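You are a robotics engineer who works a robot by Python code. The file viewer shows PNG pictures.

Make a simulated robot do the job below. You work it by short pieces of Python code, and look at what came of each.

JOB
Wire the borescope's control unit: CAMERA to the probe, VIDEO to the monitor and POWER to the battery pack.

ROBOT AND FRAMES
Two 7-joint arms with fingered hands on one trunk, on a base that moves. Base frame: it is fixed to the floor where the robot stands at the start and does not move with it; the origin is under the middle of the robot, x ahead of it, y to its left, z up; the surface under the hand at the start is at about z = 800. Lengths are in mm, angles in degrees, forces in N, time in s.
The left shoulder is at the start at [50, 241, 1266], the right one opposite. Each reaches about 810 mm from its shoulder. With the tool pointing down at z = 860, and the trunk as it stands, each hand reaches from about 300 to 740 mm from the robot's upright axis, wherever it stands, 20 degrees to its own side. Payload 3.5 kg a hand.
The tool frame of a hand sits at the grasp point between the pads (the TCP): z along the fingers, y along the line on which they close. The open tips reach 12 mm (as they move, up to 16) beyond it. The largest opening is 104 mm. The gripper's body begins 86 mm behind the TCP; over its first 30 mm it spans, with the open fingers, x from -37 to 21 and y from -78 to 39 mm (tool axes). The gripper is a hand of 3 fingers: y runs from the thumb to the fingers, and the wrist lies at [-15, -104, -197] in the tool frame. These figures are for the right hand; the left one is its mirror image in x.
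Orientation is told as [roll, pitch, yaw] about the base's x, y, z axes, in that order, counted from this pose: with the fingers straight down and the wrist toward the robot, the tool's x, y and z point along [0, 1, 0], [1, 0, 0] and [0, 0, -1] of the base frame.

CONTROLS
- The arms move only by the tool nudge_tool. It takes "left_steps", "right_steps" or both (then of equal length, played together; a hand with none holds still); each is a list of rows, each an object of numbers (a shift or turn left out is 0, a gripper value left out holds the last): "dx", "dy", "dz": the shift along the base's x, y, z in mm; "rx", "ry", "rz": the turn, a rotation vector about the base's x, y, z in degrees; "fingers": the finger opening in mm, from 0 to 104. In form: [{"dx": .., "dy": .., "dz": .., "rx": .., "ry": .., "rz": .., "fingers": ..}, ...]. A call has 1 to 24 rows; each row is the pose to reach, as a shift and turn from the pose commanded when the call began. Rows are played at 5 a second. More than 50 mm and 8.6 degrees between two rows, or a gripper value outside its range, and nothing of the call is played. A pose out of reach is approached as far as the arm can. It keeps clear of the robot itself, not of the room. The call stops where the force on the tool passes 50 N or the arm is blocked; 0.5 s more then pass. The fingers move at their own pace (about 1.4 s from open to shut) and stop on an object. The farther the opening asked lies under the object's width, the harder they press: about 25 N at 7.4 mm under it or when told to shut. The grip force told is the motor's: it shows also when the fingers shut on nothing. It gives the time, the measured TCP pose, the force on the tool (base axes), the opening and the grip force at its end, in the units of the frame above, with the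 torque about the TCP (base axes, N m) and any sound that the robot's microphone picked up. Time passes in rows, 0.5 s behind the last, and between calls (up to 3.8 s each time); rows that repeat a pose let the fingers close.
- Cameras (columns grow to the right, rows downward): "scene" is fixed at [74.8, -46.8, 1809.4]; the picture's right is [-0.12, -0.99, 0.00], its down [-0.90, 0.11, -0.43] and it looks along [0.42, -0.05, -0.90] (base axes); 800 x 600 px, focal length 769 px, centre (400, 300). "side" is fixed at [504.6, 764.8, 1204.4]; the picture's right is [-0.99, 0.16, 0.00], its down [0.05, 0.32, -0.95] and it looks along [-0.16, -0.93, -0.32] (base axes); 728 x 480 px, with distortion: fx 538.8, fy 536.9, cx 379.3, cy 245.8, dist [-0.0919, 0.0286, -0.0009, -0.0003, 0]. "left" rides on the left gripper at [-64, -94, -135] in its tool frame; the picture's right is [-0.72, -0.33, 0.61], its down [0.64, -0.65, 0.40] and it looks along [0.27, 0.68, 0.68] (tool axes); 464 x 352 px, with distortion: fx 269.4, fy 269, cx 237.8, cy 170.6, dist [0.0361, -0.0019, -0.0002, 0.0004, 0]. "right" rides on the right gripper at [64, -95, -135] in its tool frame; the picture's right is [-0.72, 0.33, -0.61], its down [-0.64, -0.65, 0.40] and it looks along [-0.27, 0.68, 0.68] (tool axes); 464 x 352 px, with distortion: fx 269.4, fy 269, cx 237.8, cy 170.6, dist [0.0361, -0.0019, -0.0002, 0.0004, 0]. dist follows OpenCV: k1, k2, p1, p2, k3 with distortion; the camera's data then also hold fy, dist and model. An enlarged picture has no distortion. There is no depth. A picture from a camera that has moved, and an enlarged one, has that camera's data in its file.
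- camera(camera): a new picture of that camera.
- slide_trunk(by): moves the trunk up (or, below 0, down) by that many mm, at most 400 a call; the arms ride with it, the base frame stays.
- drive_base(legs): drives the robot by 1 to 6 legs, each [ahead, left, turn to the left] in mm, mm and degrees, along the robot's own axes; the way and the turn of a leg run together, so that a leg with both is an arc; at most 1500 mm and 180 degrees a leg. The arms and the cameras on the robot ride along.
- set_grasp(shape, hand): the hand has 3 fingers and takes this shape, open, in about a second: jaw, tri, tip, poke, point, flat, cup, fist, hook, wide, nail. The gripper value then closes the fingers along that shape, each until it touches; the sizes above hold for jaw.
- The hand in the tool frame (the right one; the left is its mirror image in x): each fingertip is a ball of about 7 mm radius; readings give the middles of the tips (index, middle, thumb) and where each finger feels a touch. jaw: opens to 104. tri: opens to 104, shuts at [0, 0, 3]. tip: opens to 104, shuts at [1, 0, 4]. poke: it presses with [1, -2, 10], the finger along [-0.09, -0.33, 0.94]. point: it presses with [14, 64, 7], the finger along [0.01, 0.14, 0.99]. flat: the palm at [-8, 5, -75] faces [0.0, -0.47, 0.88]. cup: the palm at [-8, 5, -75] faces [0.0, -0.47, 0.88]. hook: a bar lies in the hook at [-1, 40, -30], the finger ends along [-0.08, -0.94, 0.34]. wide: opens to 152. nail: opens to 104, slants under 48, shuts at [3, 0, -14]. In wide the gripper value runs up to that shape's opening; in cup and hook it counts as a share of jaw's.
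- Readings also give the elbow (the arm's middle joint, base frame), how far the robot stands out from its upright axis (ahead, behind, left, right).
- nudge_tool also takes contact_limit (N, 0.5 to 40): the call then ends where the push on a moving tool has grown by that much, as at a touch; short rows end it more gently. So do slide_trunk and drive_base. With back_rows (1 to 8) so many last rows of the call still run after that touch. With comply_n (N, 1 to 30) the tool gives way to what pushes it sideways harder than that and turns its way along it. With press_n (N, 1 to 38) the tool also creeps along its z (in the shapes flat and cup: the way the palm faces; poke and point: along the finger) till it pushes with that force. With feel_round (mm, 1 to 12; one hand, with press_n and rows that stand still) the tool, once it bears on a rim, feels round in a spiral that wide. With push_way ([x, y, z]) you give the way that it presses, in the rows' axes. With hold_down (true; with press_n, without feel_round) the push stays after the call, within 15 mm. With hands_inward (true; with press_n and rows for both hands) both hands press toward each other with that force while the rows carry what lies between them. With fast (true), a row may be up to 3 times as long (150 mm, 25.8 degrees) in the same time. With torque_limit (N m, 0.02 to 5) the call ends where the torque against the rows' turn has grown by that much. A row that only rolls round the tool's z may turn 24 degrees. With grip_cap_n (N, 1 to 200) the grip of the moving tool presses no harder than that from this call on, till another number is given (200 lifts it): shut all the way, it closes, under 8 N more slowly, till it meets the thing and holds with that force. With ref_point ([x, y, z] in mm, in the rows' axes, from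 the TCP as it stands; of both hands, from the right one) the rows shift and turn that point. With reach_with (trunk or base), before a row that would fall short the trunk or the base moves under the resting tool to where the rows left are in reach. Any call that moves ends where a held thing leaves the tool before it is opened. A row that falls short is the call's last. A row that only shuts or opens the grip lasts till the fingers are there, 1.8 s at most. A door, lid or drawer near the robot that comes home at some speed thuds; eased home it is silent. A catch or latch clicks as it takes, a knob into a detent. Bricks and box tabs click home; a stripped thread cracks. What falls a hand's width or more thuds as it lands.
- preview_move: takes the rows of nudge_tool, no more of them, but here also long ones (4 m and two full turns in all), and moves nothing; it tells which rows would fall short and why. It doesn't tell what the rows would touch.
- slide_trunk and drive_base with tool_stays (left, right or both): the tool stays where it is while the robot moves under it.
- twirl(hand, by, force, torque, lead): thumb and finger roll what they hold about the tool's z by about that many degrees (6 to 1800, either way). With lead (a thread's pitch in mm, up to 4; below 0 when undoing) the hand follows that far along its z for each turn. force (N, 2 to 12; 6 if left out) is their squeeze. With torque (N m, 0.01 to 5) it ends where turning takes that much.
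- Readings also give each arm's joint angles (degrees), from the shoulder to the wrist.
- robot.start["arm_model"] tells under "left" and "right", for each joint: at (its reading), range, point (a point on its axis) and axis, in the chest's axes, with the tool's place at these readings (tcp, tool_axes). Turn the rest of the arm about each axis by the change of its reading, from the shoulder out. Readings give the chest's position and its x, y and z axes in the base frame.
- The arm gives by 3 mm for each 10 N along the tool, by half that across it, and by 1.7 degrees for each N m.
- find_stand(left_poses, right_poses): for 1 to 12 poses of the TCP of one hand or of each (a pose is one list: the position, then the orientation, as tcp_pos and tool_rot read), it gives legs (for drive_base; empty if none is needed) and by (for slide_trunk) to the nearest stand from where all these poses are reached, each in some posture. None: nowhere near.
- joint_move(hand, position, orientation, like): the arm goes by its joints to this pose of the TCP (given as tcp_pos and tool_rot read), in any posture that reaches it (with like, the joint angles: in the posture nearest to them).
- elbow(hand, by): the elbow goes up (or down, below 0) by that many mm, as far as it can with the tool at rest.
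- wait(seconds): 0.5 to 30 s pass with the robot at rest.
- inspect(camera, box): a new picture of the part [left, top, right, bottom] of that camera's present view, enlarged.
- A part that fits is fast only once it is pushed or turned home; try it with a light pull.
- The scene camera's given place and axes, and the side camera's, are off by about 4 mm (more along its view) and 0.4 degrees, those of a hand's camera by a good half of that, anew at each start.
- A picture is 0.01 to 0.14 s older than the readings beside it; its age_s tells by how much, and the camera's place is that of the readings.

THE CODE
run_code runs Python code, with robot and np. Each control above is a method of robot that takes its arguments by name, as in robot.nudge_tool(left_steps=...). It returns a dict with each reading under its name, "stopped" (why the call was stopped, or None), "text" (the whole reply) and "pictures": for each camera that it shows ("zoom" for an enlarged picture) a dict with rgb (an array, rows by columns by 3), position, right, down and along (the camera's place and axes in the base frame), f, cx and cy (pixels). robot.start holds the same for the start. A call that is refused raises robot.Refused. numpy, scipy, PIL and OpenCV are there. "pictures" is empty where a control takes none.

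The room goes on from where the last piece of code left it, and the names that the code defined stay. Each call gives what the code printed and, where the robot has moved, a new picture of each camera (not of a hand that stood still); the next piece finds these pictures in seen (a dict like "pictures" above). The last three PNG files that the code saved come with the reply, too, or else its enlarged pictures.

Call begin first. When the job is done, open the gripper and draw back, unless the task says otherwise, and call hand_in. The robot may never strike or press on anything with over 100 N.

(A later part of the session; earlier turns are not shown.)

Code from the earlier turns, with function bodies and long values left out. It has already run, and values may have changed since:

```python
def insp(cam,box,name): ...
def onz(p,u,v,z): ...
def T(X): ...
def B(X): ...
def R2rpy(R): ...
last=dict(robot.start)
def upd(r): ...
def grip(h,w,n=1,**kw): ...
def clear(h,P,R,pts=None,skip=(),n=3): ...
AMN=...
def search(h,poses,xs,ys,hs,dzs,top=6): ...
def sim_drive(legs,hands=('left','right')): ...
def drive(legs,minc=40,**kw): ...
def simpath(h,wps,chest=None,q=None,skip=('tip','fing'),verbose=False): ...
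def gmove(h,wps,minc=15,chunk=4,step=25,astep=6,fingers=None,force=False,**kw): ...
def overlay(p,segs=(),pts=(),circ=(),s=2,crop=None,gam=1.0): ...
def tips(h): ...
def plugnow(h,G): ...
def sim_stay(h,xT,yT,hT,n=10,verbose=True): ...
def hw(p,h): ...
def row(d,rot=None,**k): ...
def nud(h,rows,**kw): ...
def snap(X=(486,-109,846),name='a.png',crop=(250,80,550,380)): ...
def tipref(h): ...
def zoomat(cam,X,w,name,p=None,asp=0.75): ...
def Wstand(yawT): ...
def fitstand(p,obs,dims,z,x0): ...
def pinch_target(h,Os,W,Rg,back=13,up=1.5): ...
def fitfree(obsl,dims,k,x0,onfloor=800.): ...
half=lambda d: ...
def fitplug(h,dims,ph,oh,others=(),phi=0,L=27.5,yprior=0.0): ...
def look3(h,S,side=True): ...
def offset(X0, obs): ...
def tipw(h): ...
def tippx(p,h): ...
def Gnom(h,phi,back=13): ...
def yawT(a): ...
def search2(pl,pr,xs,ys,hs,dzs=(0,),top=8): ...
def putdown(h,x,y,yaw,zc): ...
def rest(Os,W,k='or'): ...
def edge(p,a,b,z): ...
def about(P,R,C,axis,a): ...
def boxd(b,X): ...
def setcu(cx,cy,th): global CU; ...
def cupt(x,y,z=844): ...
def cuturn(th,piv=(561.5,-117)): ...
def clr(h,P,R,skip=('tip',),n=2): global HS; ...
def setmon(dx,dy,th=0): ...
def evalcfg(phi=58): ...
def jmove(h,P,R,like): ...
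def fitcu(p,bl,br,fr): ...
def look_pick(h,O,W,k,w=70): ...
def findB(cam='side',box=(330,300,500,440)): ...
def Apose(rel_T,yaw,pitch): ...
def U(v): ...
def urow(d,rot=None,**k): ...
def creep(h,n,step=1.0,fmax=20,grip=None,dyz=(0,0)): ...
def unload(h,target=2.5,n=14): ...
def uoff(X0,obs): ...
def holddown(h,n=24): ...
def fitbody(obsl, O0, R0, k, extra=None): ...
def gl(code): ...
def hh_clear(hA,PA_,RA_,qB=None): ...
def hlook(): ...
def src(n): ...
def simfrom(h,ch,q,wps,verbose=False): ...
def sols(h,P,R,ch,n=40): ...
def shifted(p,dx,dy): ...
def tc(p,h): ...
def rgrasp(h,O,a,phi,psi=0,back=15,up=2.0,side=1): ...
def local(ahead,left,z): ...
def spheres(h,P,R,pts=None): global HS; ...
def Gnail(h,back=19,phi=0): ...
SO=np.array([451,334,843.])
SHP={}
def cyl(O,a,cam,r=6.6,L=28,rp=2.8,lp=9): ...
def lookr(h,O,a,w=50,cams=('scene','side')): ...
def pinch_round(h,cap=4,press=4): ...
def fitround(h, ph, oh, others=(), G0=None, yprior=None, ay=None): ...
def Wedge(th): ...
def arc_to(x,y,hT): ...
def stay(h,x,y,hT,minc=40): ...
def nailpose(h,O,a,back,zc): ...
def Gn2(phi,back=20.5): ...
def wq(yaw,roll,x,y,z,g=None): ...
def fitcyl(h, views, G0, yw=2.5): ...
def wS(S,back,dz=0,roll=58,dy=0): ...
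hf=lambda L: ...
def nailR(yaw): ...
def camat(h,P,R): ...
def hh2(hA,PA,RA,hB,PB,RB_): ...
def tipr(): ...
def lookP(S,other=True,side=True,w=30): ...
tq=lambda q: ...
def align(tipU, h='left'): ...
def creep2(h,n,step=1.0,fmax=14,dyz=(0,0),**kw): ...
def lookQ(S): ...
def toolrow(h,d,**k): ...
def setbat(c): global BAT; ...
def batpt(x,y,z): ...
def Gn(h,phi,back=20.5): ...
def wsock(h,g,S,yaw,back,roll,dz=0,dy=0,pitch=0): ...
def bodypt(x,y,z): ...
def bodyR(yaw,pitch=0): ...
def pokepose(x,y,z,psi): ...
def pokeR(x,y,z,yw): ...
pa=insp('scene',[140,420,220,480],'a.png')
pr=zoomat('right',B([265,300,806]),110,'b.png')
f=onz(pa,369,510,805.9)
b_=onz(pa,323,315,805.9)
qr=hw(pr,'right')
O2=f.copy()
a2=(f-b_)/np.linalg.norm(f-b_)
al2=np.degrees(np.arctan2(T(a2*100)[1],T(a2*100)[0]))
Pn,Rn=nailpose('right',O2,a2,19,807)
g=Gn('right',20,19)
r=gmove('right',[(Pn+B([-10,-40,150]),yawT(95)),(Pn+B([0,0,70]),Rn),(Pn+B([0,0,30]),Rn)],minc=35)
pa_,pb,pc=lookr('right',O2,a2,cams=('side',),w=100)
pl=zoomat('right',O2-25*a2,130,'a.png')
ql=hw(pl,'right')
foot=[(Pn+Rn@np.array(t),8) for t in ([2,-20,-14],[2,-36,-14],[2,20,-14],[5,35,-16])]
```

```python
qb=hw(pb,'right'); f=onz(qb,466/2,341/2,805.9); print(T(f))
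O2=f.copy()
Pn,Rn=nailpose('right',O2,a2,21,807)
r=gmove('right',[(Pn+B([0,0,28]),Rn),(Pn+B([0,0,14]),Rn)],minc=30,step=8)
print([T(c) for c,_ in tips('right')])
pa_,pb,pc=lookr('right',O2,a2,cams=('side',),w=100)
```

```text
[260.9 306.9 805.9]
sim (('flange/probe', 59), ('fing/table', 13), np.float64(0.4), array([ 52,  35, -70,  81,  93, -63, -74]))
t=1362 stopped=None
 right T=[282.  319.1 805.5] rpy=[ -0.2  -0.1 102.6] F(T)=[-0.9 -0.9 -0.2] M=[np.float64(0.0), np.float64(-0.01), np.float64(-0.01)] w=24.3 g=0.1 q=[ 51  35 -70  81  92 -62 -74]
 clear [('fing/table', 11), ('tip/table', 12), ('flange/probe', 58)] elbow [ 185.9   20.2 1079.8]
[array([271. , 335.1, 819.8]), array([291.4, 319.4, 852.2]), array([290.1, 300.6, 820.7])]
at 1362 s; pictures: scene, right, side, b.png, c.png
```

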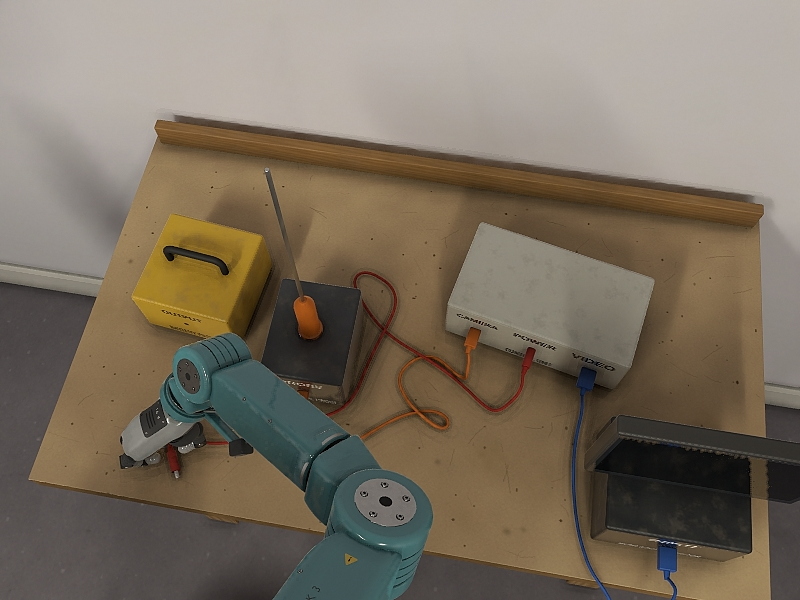

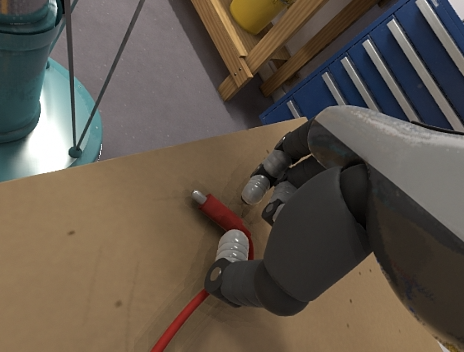

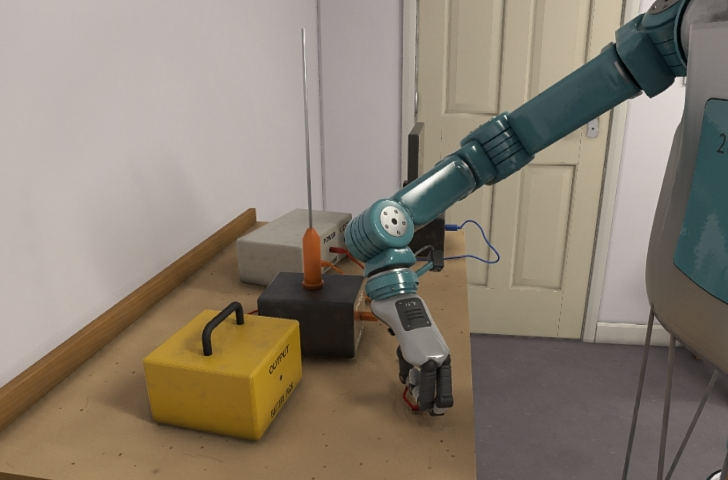

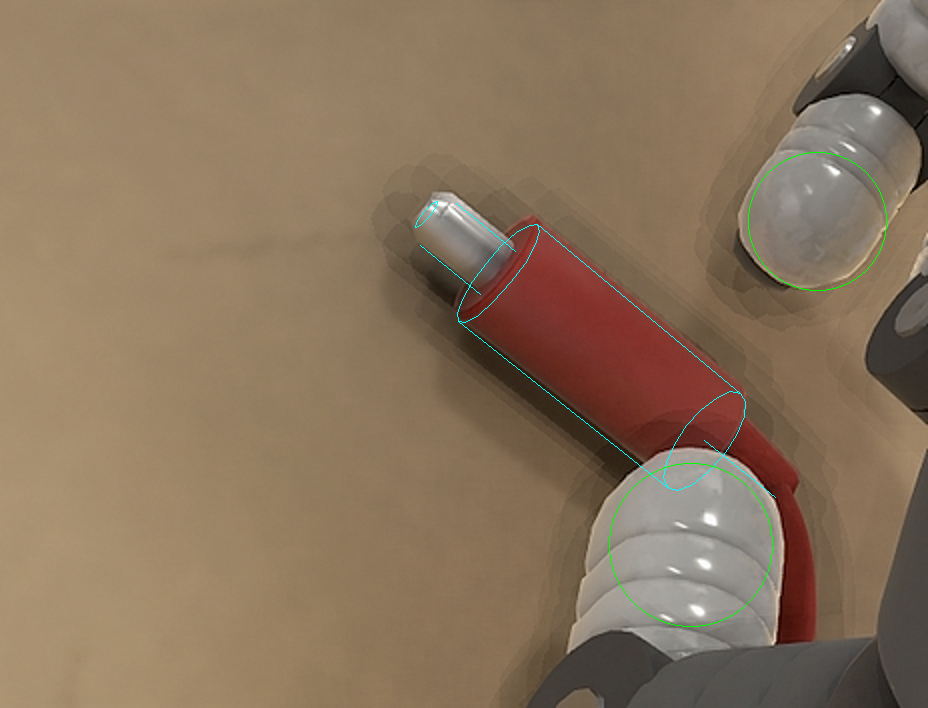

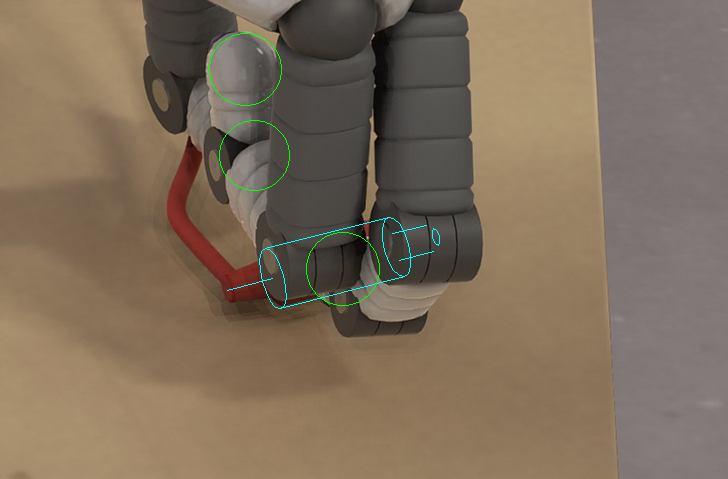

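```python
aT=T(a2*100)/100
r=nud('right',[row(aT*min(2.6,0.65*i)+np.array([0,0,-1.0*i])) for i in range(1,21)],contact_limit=2)
print([T(c) for c,_ in tips('right')])
if r['stopped']:
    r=nud('right',[row([0,0,0])]*4+[row([0,0,0],fingers=0)]*8,press_n=3,grip_cap_n=5)
    print(last['right_fingertips'],[T(c) for c,_ in tips('right')])
    r=nud('right',[row([0,0,d],fingers=0) for d in (4,9,13,13,13)])
    print(last['right_fingertips'])
G=Gn('right',0,20.5)
O,Rp=plugnow('right',G)
pa_,pb,pc=lookr('right',O,Rp[:,0],cams=('side',),w=80)
```

```text
t=1365 stopped=stopped in row 15 (right hand): the force on the tool changed by as much as was asked; the commanded pose now lies on the row's line, as far along as the tool got
 right T=[280.3 318.5 794. ] rpy=[ -0.2  -0.1 102.6] F(T)=[ 0.  -0.4  1.8] M=[np.float64(-0.01), np.float64(0.04), np.float64(-0.01)] w=24.2 g=0.1 q=[ 50  34 -70  79  92 -62 -75]
   right_touch [[6.3, 14.6, -7.5], None, None]
[array([269.3, 334.6, 808.3]), array([289.6, 318.9, 840.7]), array([287.6, 299.7, 808.9])]
t=1368 stopped=None
 right T=[280.5 318.3 793.5] rpy=[ -0.1  -0.1 102.6] F(T)=[ 0.4 -0.3  2.3] M=[np.float64(0.01), np.float64(0.04), np.float64(0.03)] w=8.0 g=4.7 q=[ 50  34 -70  79  92 -62 -75]
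   right_mean force [0.2 0.4 2.7]
   right_touch [[4.0, 7.0, -10.7], None, [4.1, -8.2, -14.0]]
[[4.0, 9.0, -14.2], [-9.3, -3.9, -55.2], [2.9, -13.2, -15.4]] [array([272.6, 324.2, 807.7]), array([290.4, 319.3, 848.7]), array([284.4, 305.3, 808.9])]
t=1369 stopped=None
 right T=[279.1 317.5 804.3] rpy=[ -0.2   0.  102.6] F(T)=[ 0.4 -0.5  0.1] M=[np.float64(0.02), np.float64(-0.01), np.float64(0.03)] w=7.5 g=4.8 q=[ 51  35 -70  81  92 -62 -74]
   right_mean force [-0.3  0.3 -0.2]
   right_touch [[2.9, 5.0, -13.7], None, [4.1, -8.1, -14.7]]
[[4.4, 10.4, -14.3], [-8.8, -2.9, -56.2], [2.9, -13.2, -15.4]]
at 1369 s; pictures: scene, right, side, b.png, c.png
```

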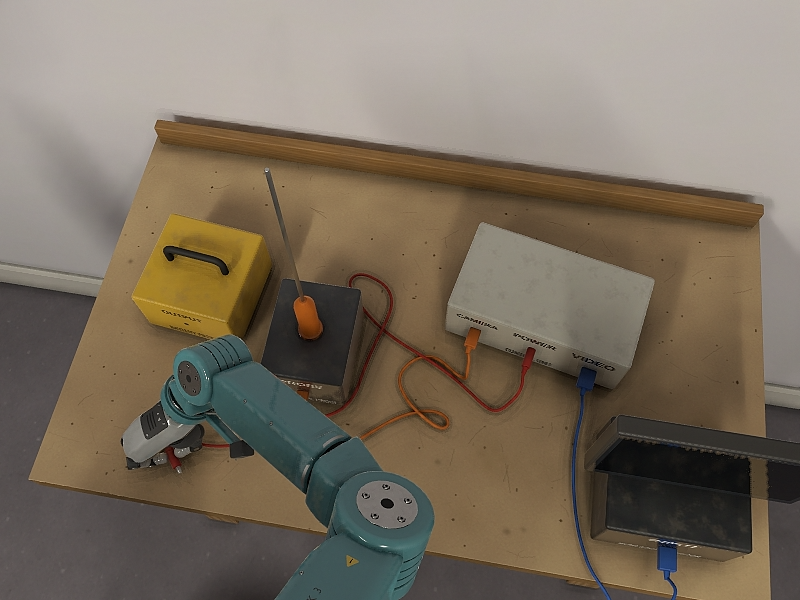

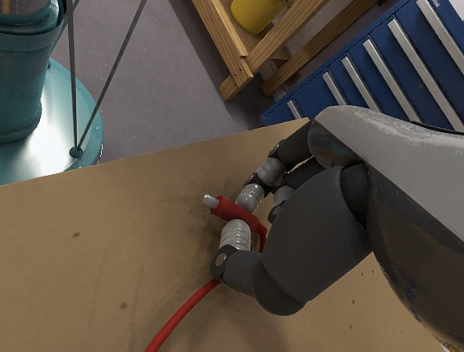

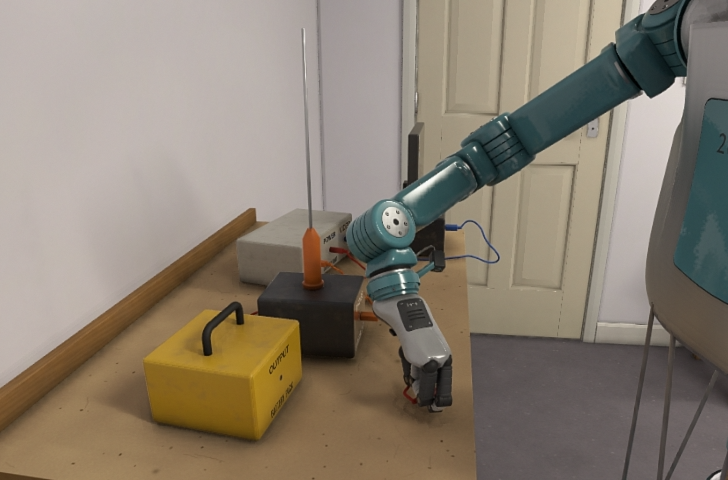

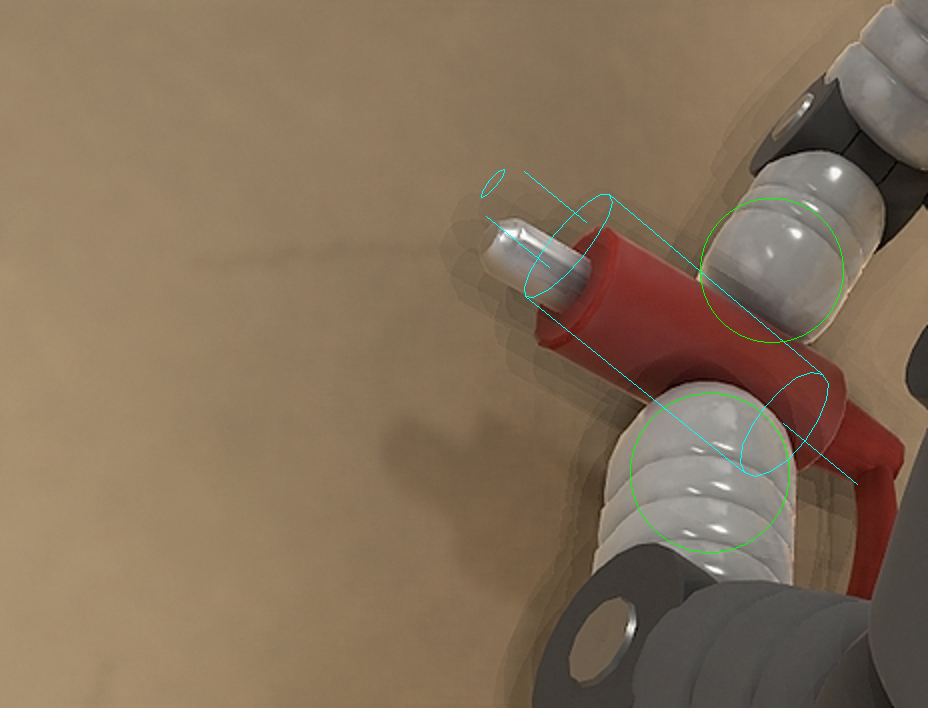

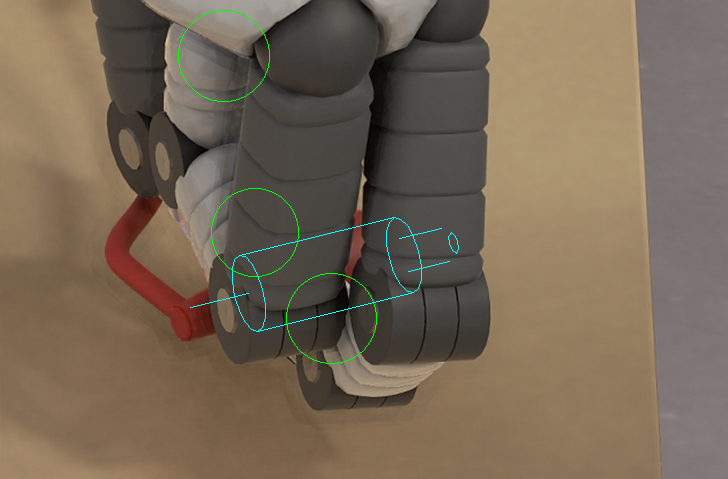

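```python
r=grip('right',0,2,grip_cap_n=6.5)
r=gmove('right',[(B([285,325,806]),yawT(80)),(B([290,335,806]),yawT(35))],minc=30,step=8,astep=4,fingers=0,chunk=6)
print(last.get('right_touch'))
ch,q=sim_stay('right',-150,440,0,n=4)
q=simfrom('right',ch,q,[(B([290,345,806]),yawT(0)),(B([290,425,806]),yawT(-5))],verbose=True)
O,Rp=plugnow('right',G)
pa_,pb,pc=lookr('right',O,Rp[:,0],cams=('side',),w=120)
```

```text
sim (('flange/probe', 59), ('fing/table', 11), np.float64(0.0), array([ 27,  32, -55, 107,  13, -63,  41]))
t=1375 stopped=None
 right T=[290.2 334.7 806.9] rpy=[ 0.3  0.2 18.3] F(T)=[-0.1  0.3  0.5] M=[np.float64(0.02), np.float64(-0.01), np.float64(0.02)] w=7.2 g=5.6 q=[ 27  32 -55 107  14 -63  40]
 clear [('fing/table', 12), ('tip/table', 13), ('hand/table', 77)] elbow [ 105.9    4.  1015.2]
[[3.3, 4.3, -12.7], None, [4.3, -7.9, -13.6]]
[ 28  33 -56 107  16 -61  37] 0 [('hand/table', 79)] [  88.9   12.  1016.5] (230.02897492870835, 'table')
[ 30  34 -57 106  20 -59  33] 0 [('hand/table', 79)] [  72.3   21.6 1021.3] (231.76896287082803, 'table')
[ 32  35 -58 105  23 -57  29] 0 [('hand/table', 79)] [  55.4   32.9 1026.5] (233.87491956426658, 'table')
[ 34  35 -59 103  28 -54  25] 0 [('hand/table', 79)] [  38.5   46.1 1031.9] (236.33796982761646, 'table')
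[290.1 336.2 806.8] [ 32  34 -58 104  23 -57  30] 0 ('hand/table', 79) ('fing/table', 13) [  33.7   52.7 1024.7]
[290.1 337.7 806.6] [ 30  32 -57 105  18 -61  36] 0 ('hand/table', 79) ('fing/table', 13) [  29.3   60.2 1017.7]
[290.1 339.1 806.5] [ 29  30 -56 105  13 -64  40] 0 ('hand/table', 79) ('fing/table', 13) [  25.3   68.6 1010.9]
[290.1 340.6 806.4] [ 28  28 -55 105   9 -67  45] 0 ('hand/table', 78) ('fing/table', 13) [  21.9   77.7 1004.5]
[290.  342.1 806.3] [ 26  26 -54 105   5 -70  49] 0 ('hand/table', 78) ('fing/table', 13) [ 19.   87.5 998.6]
[290.  343.5 806.1] [ 26  24 -54 105   2 -74  53] 0 ('hand/table', 78) ('fing/table', 13) [ 16.6  97.9 993.2]
[290. 345. 806.] [ 25  22 -53 104  -2 -77  57] 0 ('hand/table', 78) ('fing/table', 13) [ 14.6 108.8 988.4]
[290. 365. 806.] [ 25  18 -54 102  -4 -79  58] 0 ('hand/table', 78) ('fing/table', 13) [ 18.9 127.9 984.5]
[290. 385. 806.] [ 26  14 -55 100  -6 -80  59] 0 ('hand/table', 78) ('fing/table', 13) [ 22.8 147.4 981.8]
[290. 405. 806.] [ 27  11 -56  97  -8 -82  61] 0 ('hand/table', 78) ('fing/table', 13) [ 26.5 167.  980.4]
[290. 425. 806.] [ 27   7 -57  94 -10 -83  63] 0 ('hand/table', 78) ('fing/table', 13) [ 30.  186.9 980.3]
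('hand/table', 78) ('fing/table', 13) 0.0 [ 27   7 -57  94 -10 -83  63]
at 1375 s; pictures: scene, right, side, b.png, c.png
```

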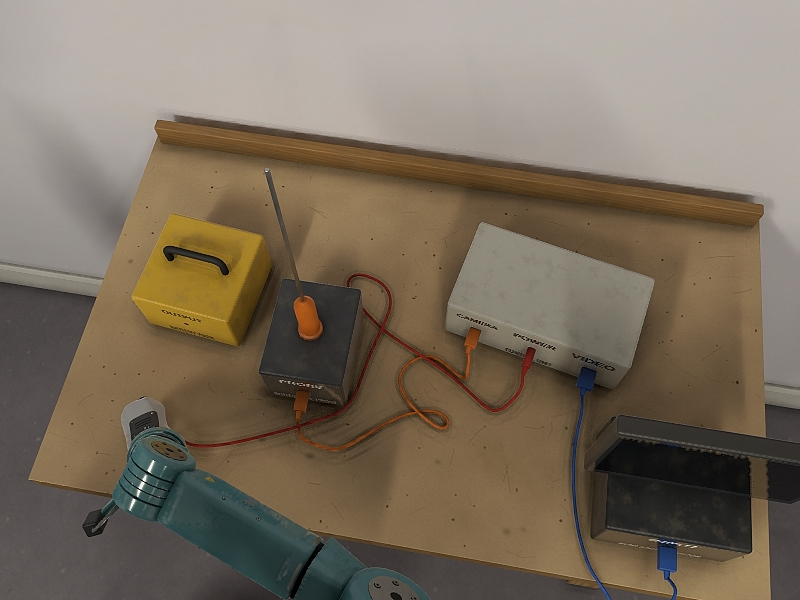

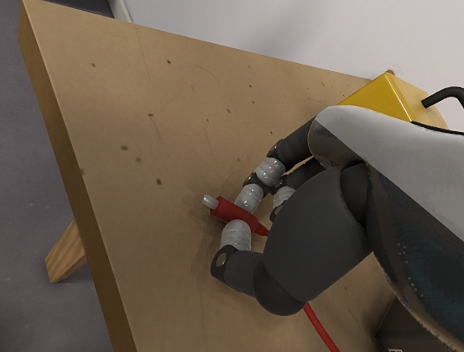

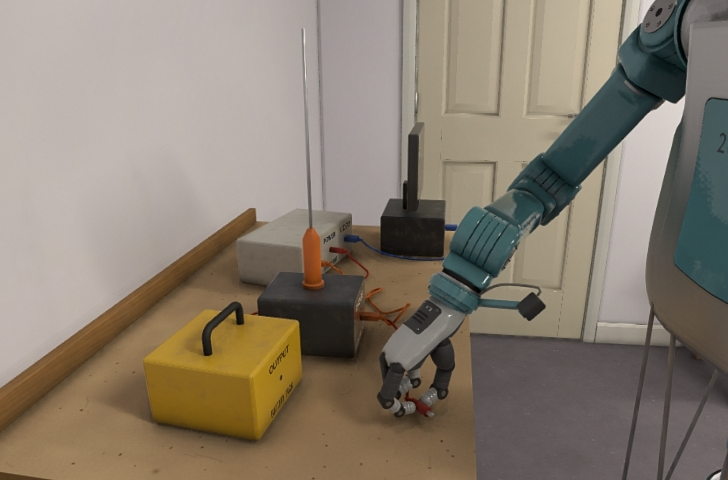

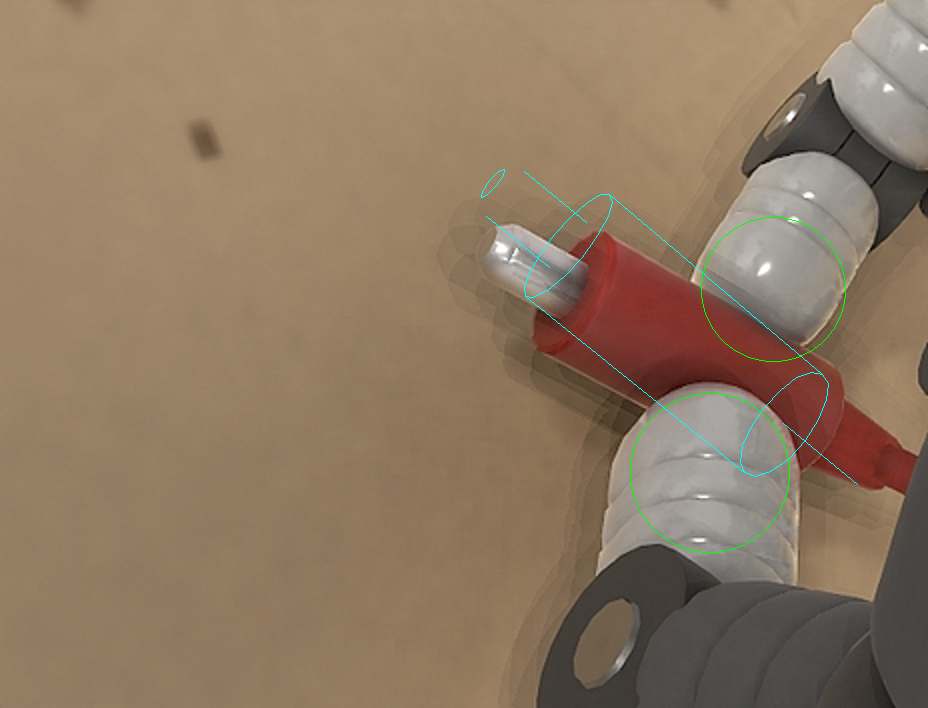

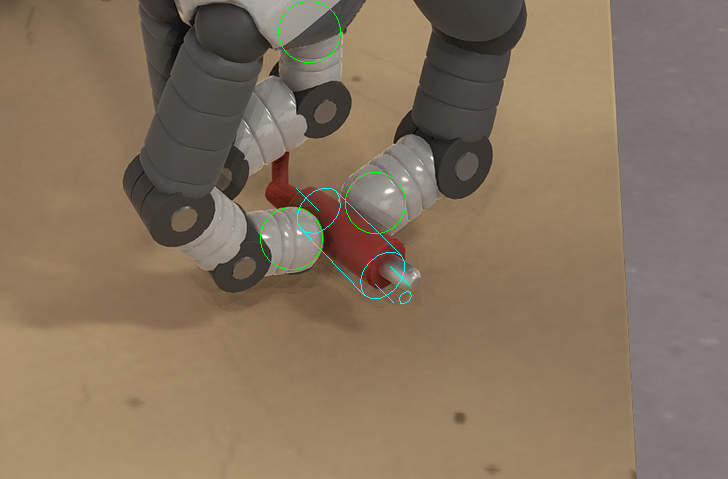

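```python
r=upd(robot.elbow(hand='right',by=60)); print(T(r['right_elbow']),r.get('right_touch'))
r=stay('right',-150,470,0)
r=gmove('right',[(B([290,345,806]),yawT(0)),(B([285,420,806]),yawT(-8))],minc=30,step=6,astep=4,fingers=0,chunk=8,contact_limit=2)
print(last.get('right_touch'))
r=upd(robot.wait(seconds=1)); print(T(r['right_mean force']))
O,Rp=plugnow('right',G)
pa_,pb,pc=lookr('right',O,Rp[:,0],cams=(),w=120)
```

```text
[ 164.1   -7.3 1071. ] [[2.7, 3.5, -13.0], None, [4.2, -8.2, -14.3]]
[[21.157171023957282, 138.60108676213642, -14.8]] {'left': ('fing/table', 412), 'torso': ('table', 233)}
base [-155.6  470.8    0. ] 0.20000000000000284 None
t=1380 stopped=None
 right T=[290.6 336.7 806. ] rpy=[ 0.2 -0.1 18.4] F(T)=[-0.8 -0.2  1.2] M=[np.float64(0.01), np.float64(0.03), np.float64(0.0)] w=7.2 g=6.0 q=[ 54  45 -86 104  29 -42  43]
[('fing/table', 12), ('tip/table', 14), ('hand/table', 78)] [('fing/table', 440), ('tip/table', 440), ('hand/table', 496)] [[2.7, 4.1, -12.4], None, [3.9, -7.5, -13.8]]
sim (('hand/table', 78), ('fing/table', 13), np.float64(0.4), array([ 43,  19, -77,  99,   4, -85,  83]))
t=1386 stopped=None
 right T=[284.8 419.3 804.5] rpy=[  0.2   0.2 -24.7] F(T)=[-0.5 -1.1 -0.4] M=[np.float64(0.03), np.float64(0.02), np.float64(0.0)] w=6.8 g=6.4 q=[ 42  20 -77  99   4 -85  83]
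 clear [('fing/table', 11), ('tip/table', 13), ('hand/table', 77)] elbow [  81.3  158.4 1023.9]
[[1.4, 3.7, -12.2], None, [3.1, -8.5, -13.9]]
[ 0.2 -2.1 -0. ]
at 1387 s; pictures: scene, right, left, side, b.png
```

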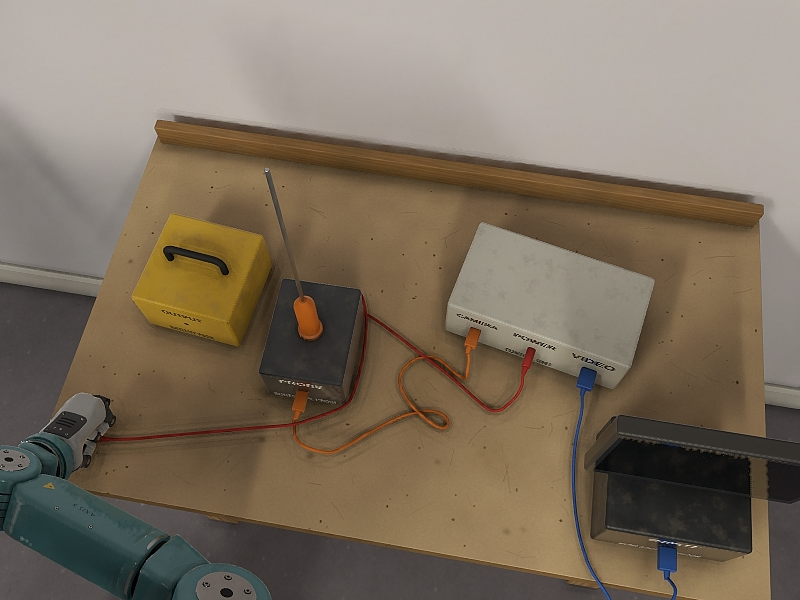

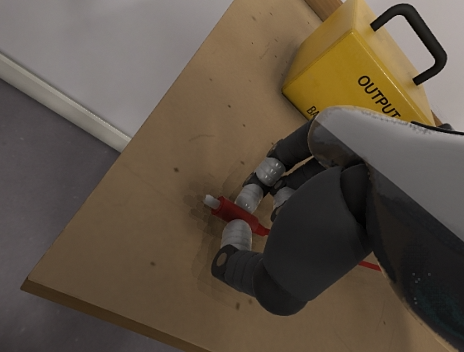

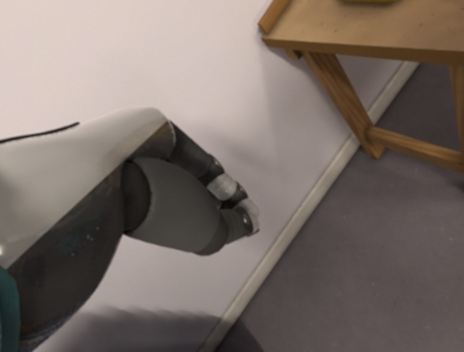

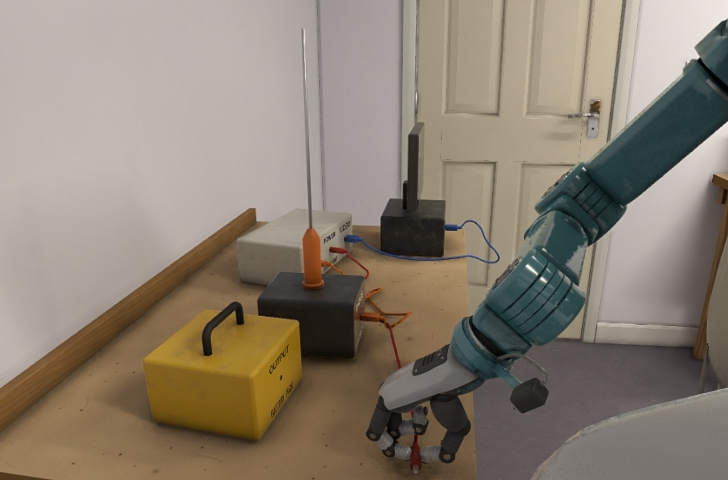

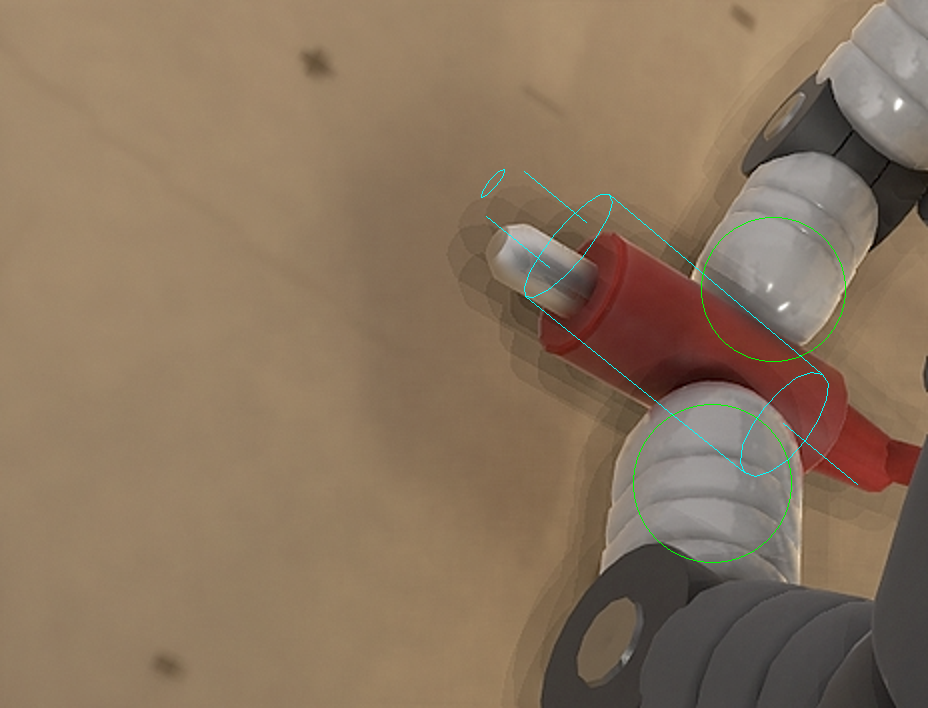

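```python
r=gmove('right',[(B([300,385,806]),yawT(-12)),(B([325,350,806]),yawT(-25))],minc=30,step=6,astep=4,fingers=0,chunk=8)
r=upd(robot.wait(seconds=1)); print(T(r['right_mean force']),r.get('right_touch'))
pa=insp('scene',[250,250,450,460],'a.png')
pb=insp('side',[330,270,450,350],'b.png')
```

```text
sim (('hand/table', 77), ('fing/table', 12), np.float64(0.4), array([ 43,  23, -70,  95,   5, -88,  90]))
t=1391 stopped=None
 right T=[326.6 349.5 808. ] rpy=[ -0.1   0.  -41.6] F(T)=[-1.  -1.   1.1] M=[np.float64(-0.03), np.float64(-0.03), np.float64(0.0)] w=6.6 g=6.3 q=[ 43  23 -70  95   6 -88  90]
 clear [('fing/table', 14), ('tip/table', 15), ('hand/table', 79)] elbow [  83.5  136.2 1031.3]
[ 0.1  0.3 -0.1] [[2.6, 3.4, -13.3], None, [4.4, -6.4, -13.9]]
at 1392 s; pictures: scene, right, side, a.png, b.png
```

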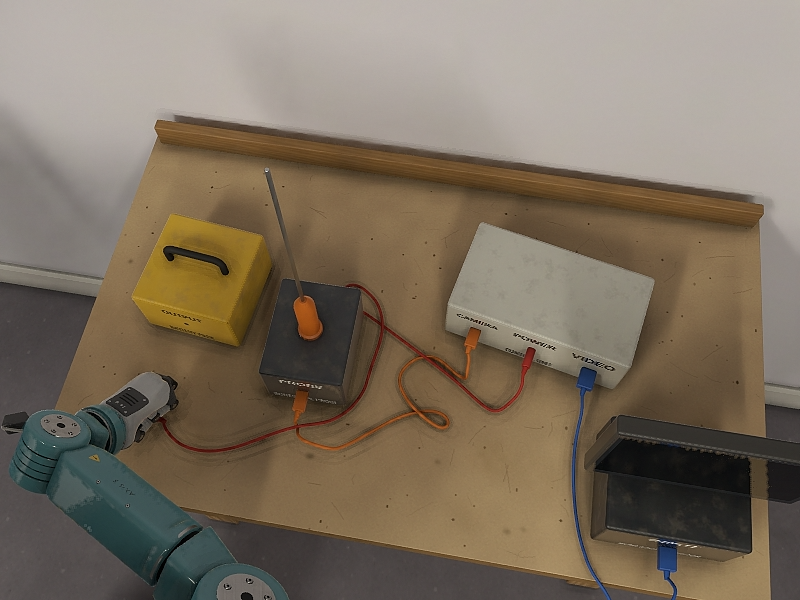

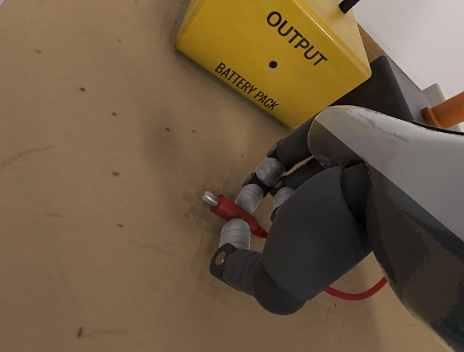

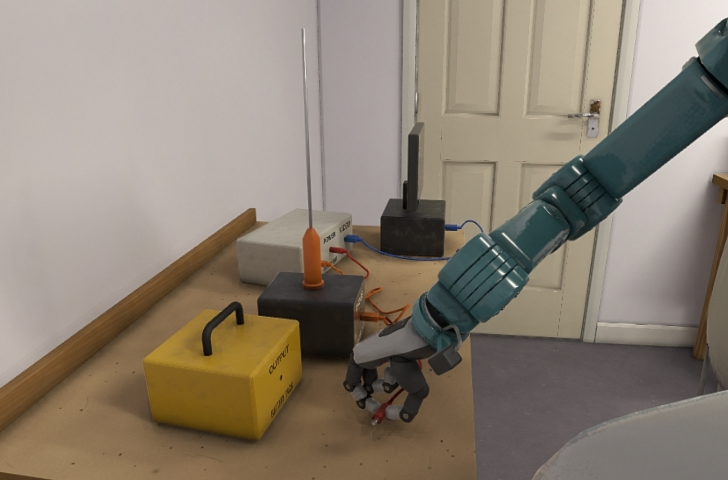

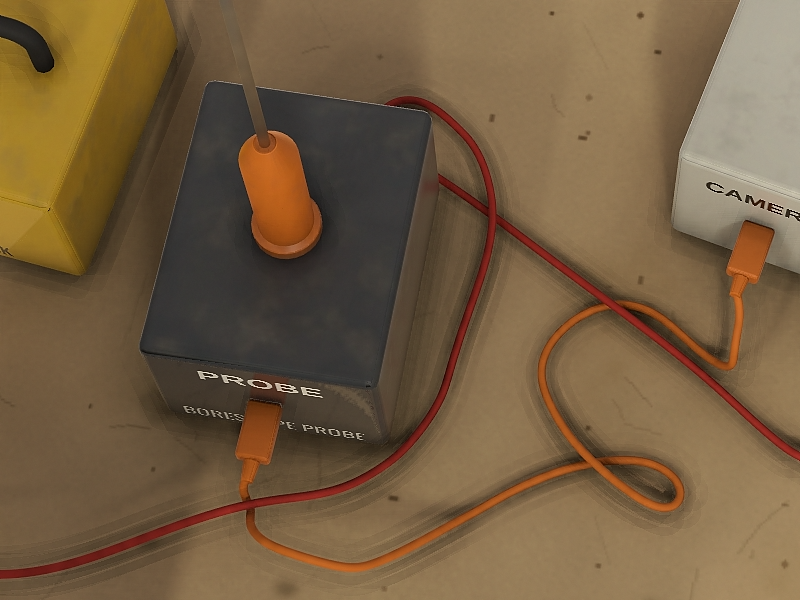

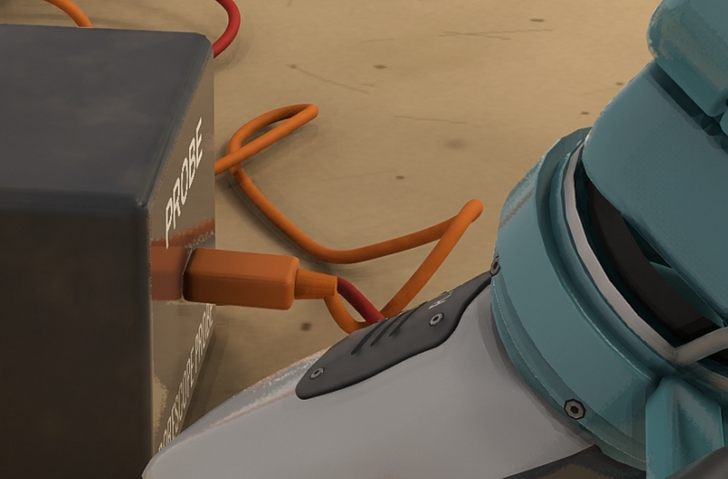

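```python
r=nud('right',[row([0,0,-1.0*i],fingers=0) for i in range(1,19)],contact_limit=2)
r=grip('right',14,3); r=grip('right',26,3)
r=nud('right',[row([0,0,d]) for d in (4,10,20,35,55)],contact_limit=2.5)
pl=zoomat('right',B([326,350,806]),130,'a.png')
r=gmove('right',[(B([300,300,930]),yawT(0)),(B([280,240,980]),yawT(40))],minc=40)
print(sim_drive(arc_to(-100,250,15)))
```

```text
t=1396 stopped=stopped in row 18 (right hand): the force on the tool changed by as much as was asked; the commanded pose now lies on the row's line, as far along as the tool got
 right T=[325.1 349.3 792.6] rpy=[  0.1   0.1 -41.6] F(T)=[-0.4 -0.4  0.3] M=[np.float64(0.03), np.float64(-0.01), np.float64(0.0)] w=7.0 g=6.4 q=[ 42  22 -70  92   4 -86  90]
   right_touch [[1.9, 3.9, -12.5], None, [3.9, -8.1, -14.0]]
t=1402 stopped=None
 right T=[326.7 350.8 847.8] rpy=[  0.1   0.1 -41.6] F(T)=[-0.7  0.5  0.4] M=[np.float64(0.0), np.float64(0.01), np.float64(-0.03)] w=25.8 g=0.1 q=[ 44  24 -67 101   8 -94  87]
sim (('hand/bat', 120), ('fing/table', 68), np.float64(0.0), array([ 55,  68, -59, 123,  66, -55,  14]))
t=1405 stopped=None
 right T=[278.2 239.5 980.8] rpy=[-0.5 -0.6 23.4] F(T)=[ 0.1 -0.3 -0.3] M=[np.float64(0.02), np.float64(-0.01), np.float64(-0.03)] w=25.8 g=0.1 q=[ 55  69 -60 124  65 -54  14]
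 clear [('fing/probe', 135), ('tip/probe', 141), ('fing/rod', 150)] elbow [  12.9  -39.7 1181.2]
{'left': ('tip/table', 346), 'right': ('fing/rod', 27), 'torso': ('table', 182)}
at 1405 s; pictures: scene, right, side, a.png
```

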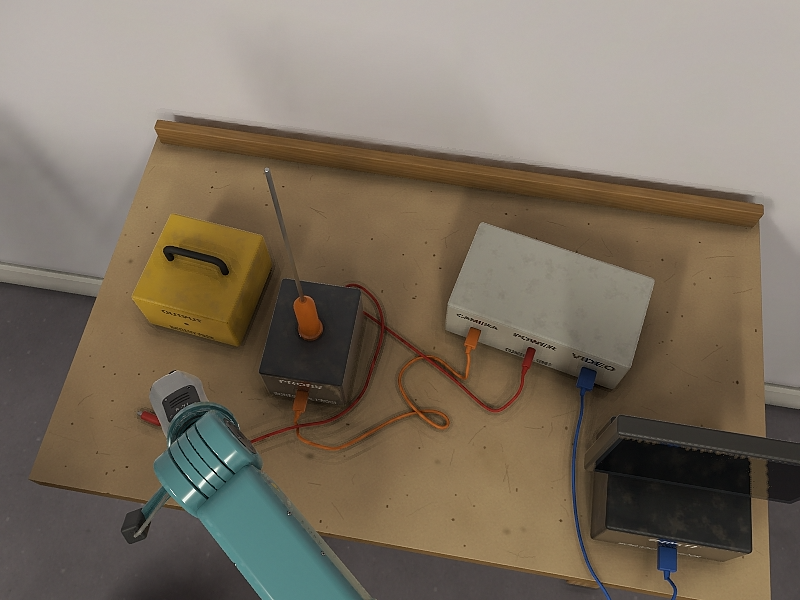

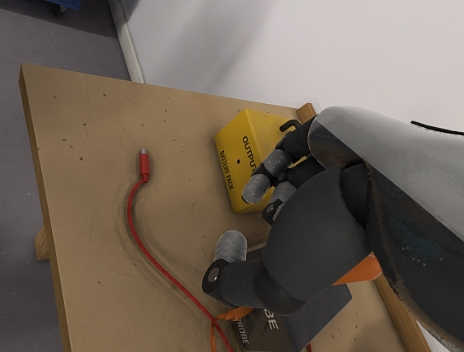

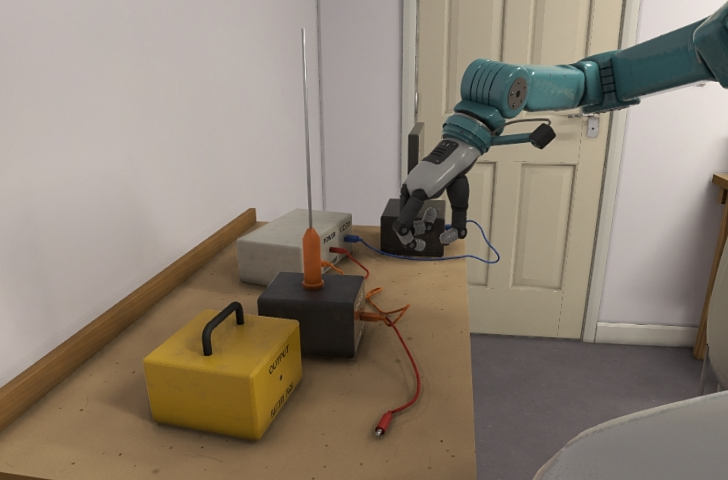

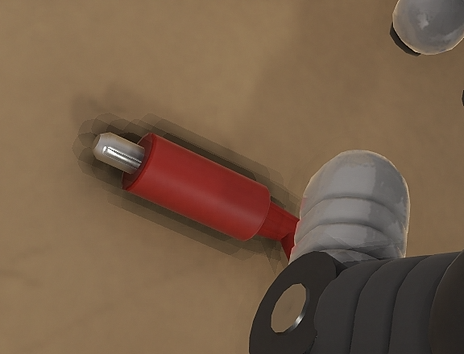

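```python
r=gmove('right',[(B([250,110,1030]),yawT(45))],minc=40)
r=drive(arc_to(-90,270,15),minc=60)
r=upd(robot.set_grasp(shape='poke',hand='right')); SHP['right']='tip'
r=gmove('right',[(B([420,20,1000]),yawT(45)),pokeR(550,60,950,48),pokeR(556,90,915,50)],minc=35)
pr=zoomat('right',B([540,95,810]),190,'a.png'); qr=hw(pr,'right')
mk=[(B([548,105,802]),7),(B([521,104,800]),2)]
overlay(qr,[],circ=tips('right')+mk,gam=0.7).save('a.png')
```

```text
sim (('hand/rod', 161), ('fing/probe', 140), np.float64(0.0), array([ 55,  91, -56, 117, 103, -50, -25]))
t=1408 stopped=None
 right T=[ 251.9  110.6 1029.5] rpy=[ 0.2  0.5 28.5] F(T)=[0.  0.5 0.2] M=[np.float64(0.04), np.float64(-0.04), np.float64(-0.01)] w=25.8 g=0.0 q=[ 54  90 -55 116 102 -51 -24]
 clear [('fing/rod', 155), ('fing/phandle', 176), ('hand/rod', 178)] elbow [ -71.7  -71.5 1255.6]
legs [[  38.5 -208.5   14.8]] {'left': ('tip/table', 358), 'right': ('fing/rod', 93), 'torso': ('table', 174)}
base [-89.5 269.5   0. ] 15.700000000000001 None
sim (('elbow/screen', 58), ('tip/probe', 36), np.float64(0.0), array([ 59,  53, -58,  74,  84, -51, -24]))
t=1415 stopped=None
 right T=[556.2  90.8 917.1] rpy=[-0.2  0.  33.8] F(T)=[-0.6  0.5  0.9] M=[np.float64(-0.01), np.float64(-0.01), np.float64(-0.01)] w=0.0 g=0.0 q=[ 58  53 -58  74  84 -50 -24]
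 clear [('tip/probe', 35), ('fing/probe', 48), ('elbow/screen', 58)] elbow [ 252.3 -119.4 1148. ]
at 1415 s; pictures: scene, right, left, side, a.png
```

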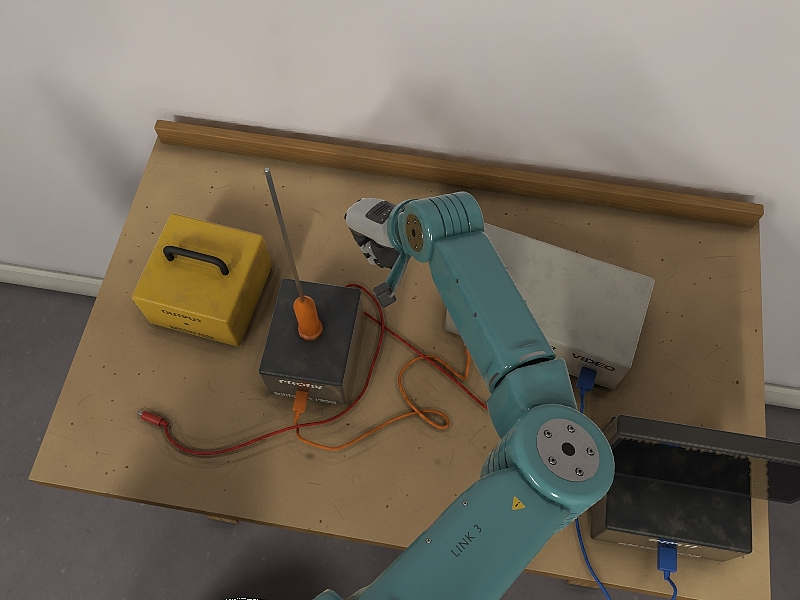

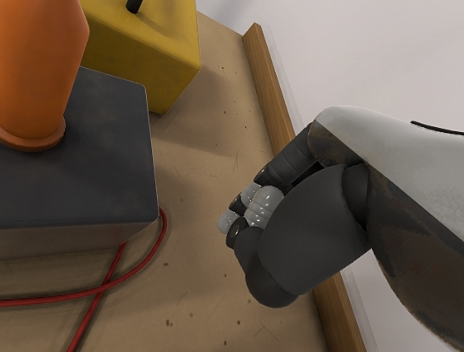

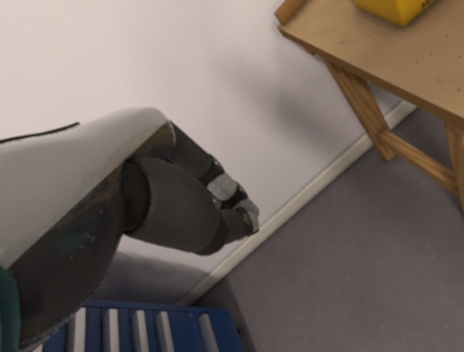

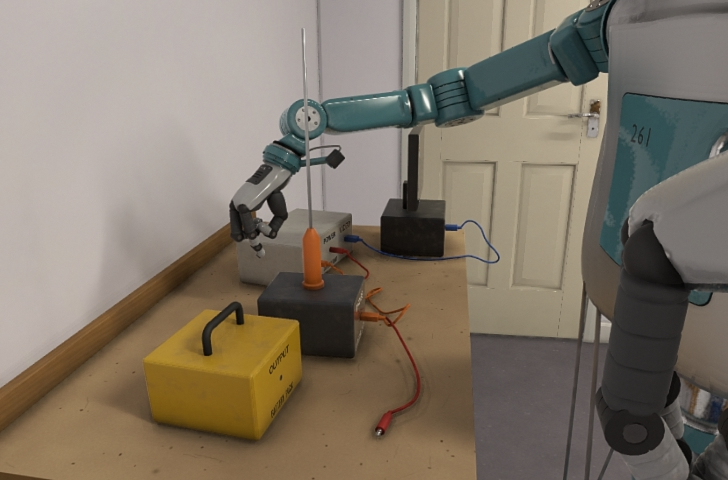

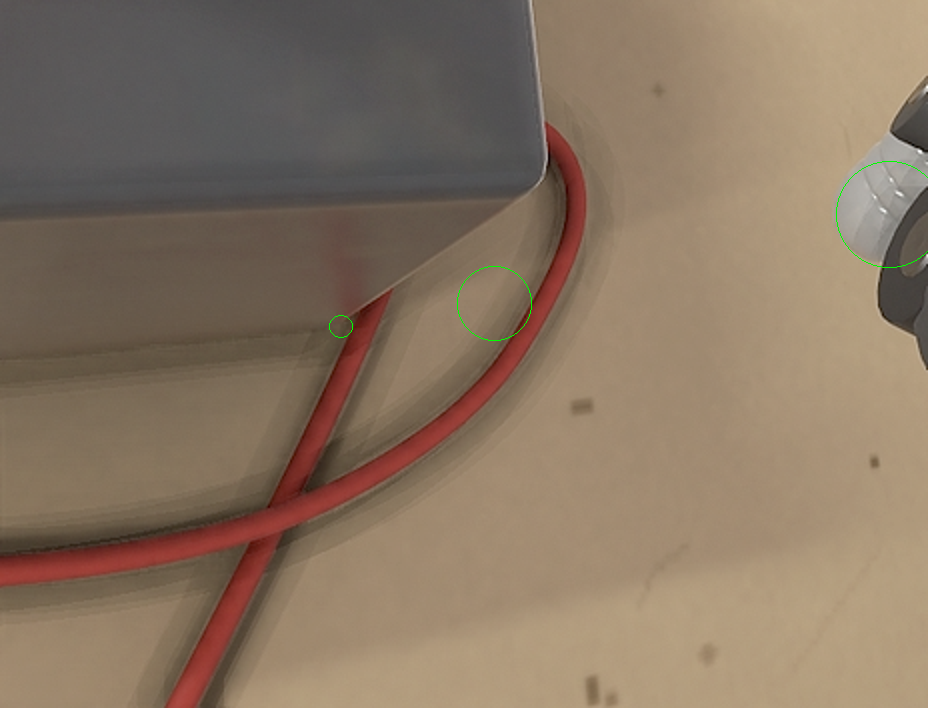

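```python
print(T(onz(qr,435/2,345/2,802)))
r=gmove('right',[pokeR(540,95,885,52)],minc=15,step=12)
r=gmove('right',[pokeR(539,96,808.5,52)],minc=5,step=6,contact_limit=2,chunk=14)
print([T(c) for c,_ in tips('right')])
pr=zoomat('right',B([540,90,810]),150,'a.png')
if r is not None:
    r=gmove('right',[pokeR(545,70,808.5,48),pokeR(550,35,808.5,35)],minc=5,step=6,contact_limit=2.5,chunk=14)
```

```text
[536.4  98.6 802. ]
sim (('elbow/screen', 55), ('tip/probe', 12), np.float64(0.3), array([ 55,  53, -59,  76,  84, -47, -26]))
t=1416 stopped=None
 right T=[544.1  92.5 888.4] rpy=[ 0.2  0.  35.3] F(T)=[-0.1 -0.1 -0.3] M=[np.float64(0.01), np.float64(-0.03), np.float64(0.02)] w=0.0 g=0.1 q=[ 55  53 -58  75  84 -48 -27]
 clear [('tip/probe', 15), ('fing/probe', 22), ('elbow/screen', 55)] elbow [ 246.  -121.1 1134.5]
sim (('hand/probe', 2), ('tip/table', 1), np.float64(0.0), array([ 49,  46, -59,  63,  87, -40, -37]))
NOT MOVED
[array([543.4,  93.5, 884.6]), array([548.7,  83.7, 934.7]), array([537.5,  93.9, 929.3])]
at 1416 s; pictures: scene, right, side, a.png
```

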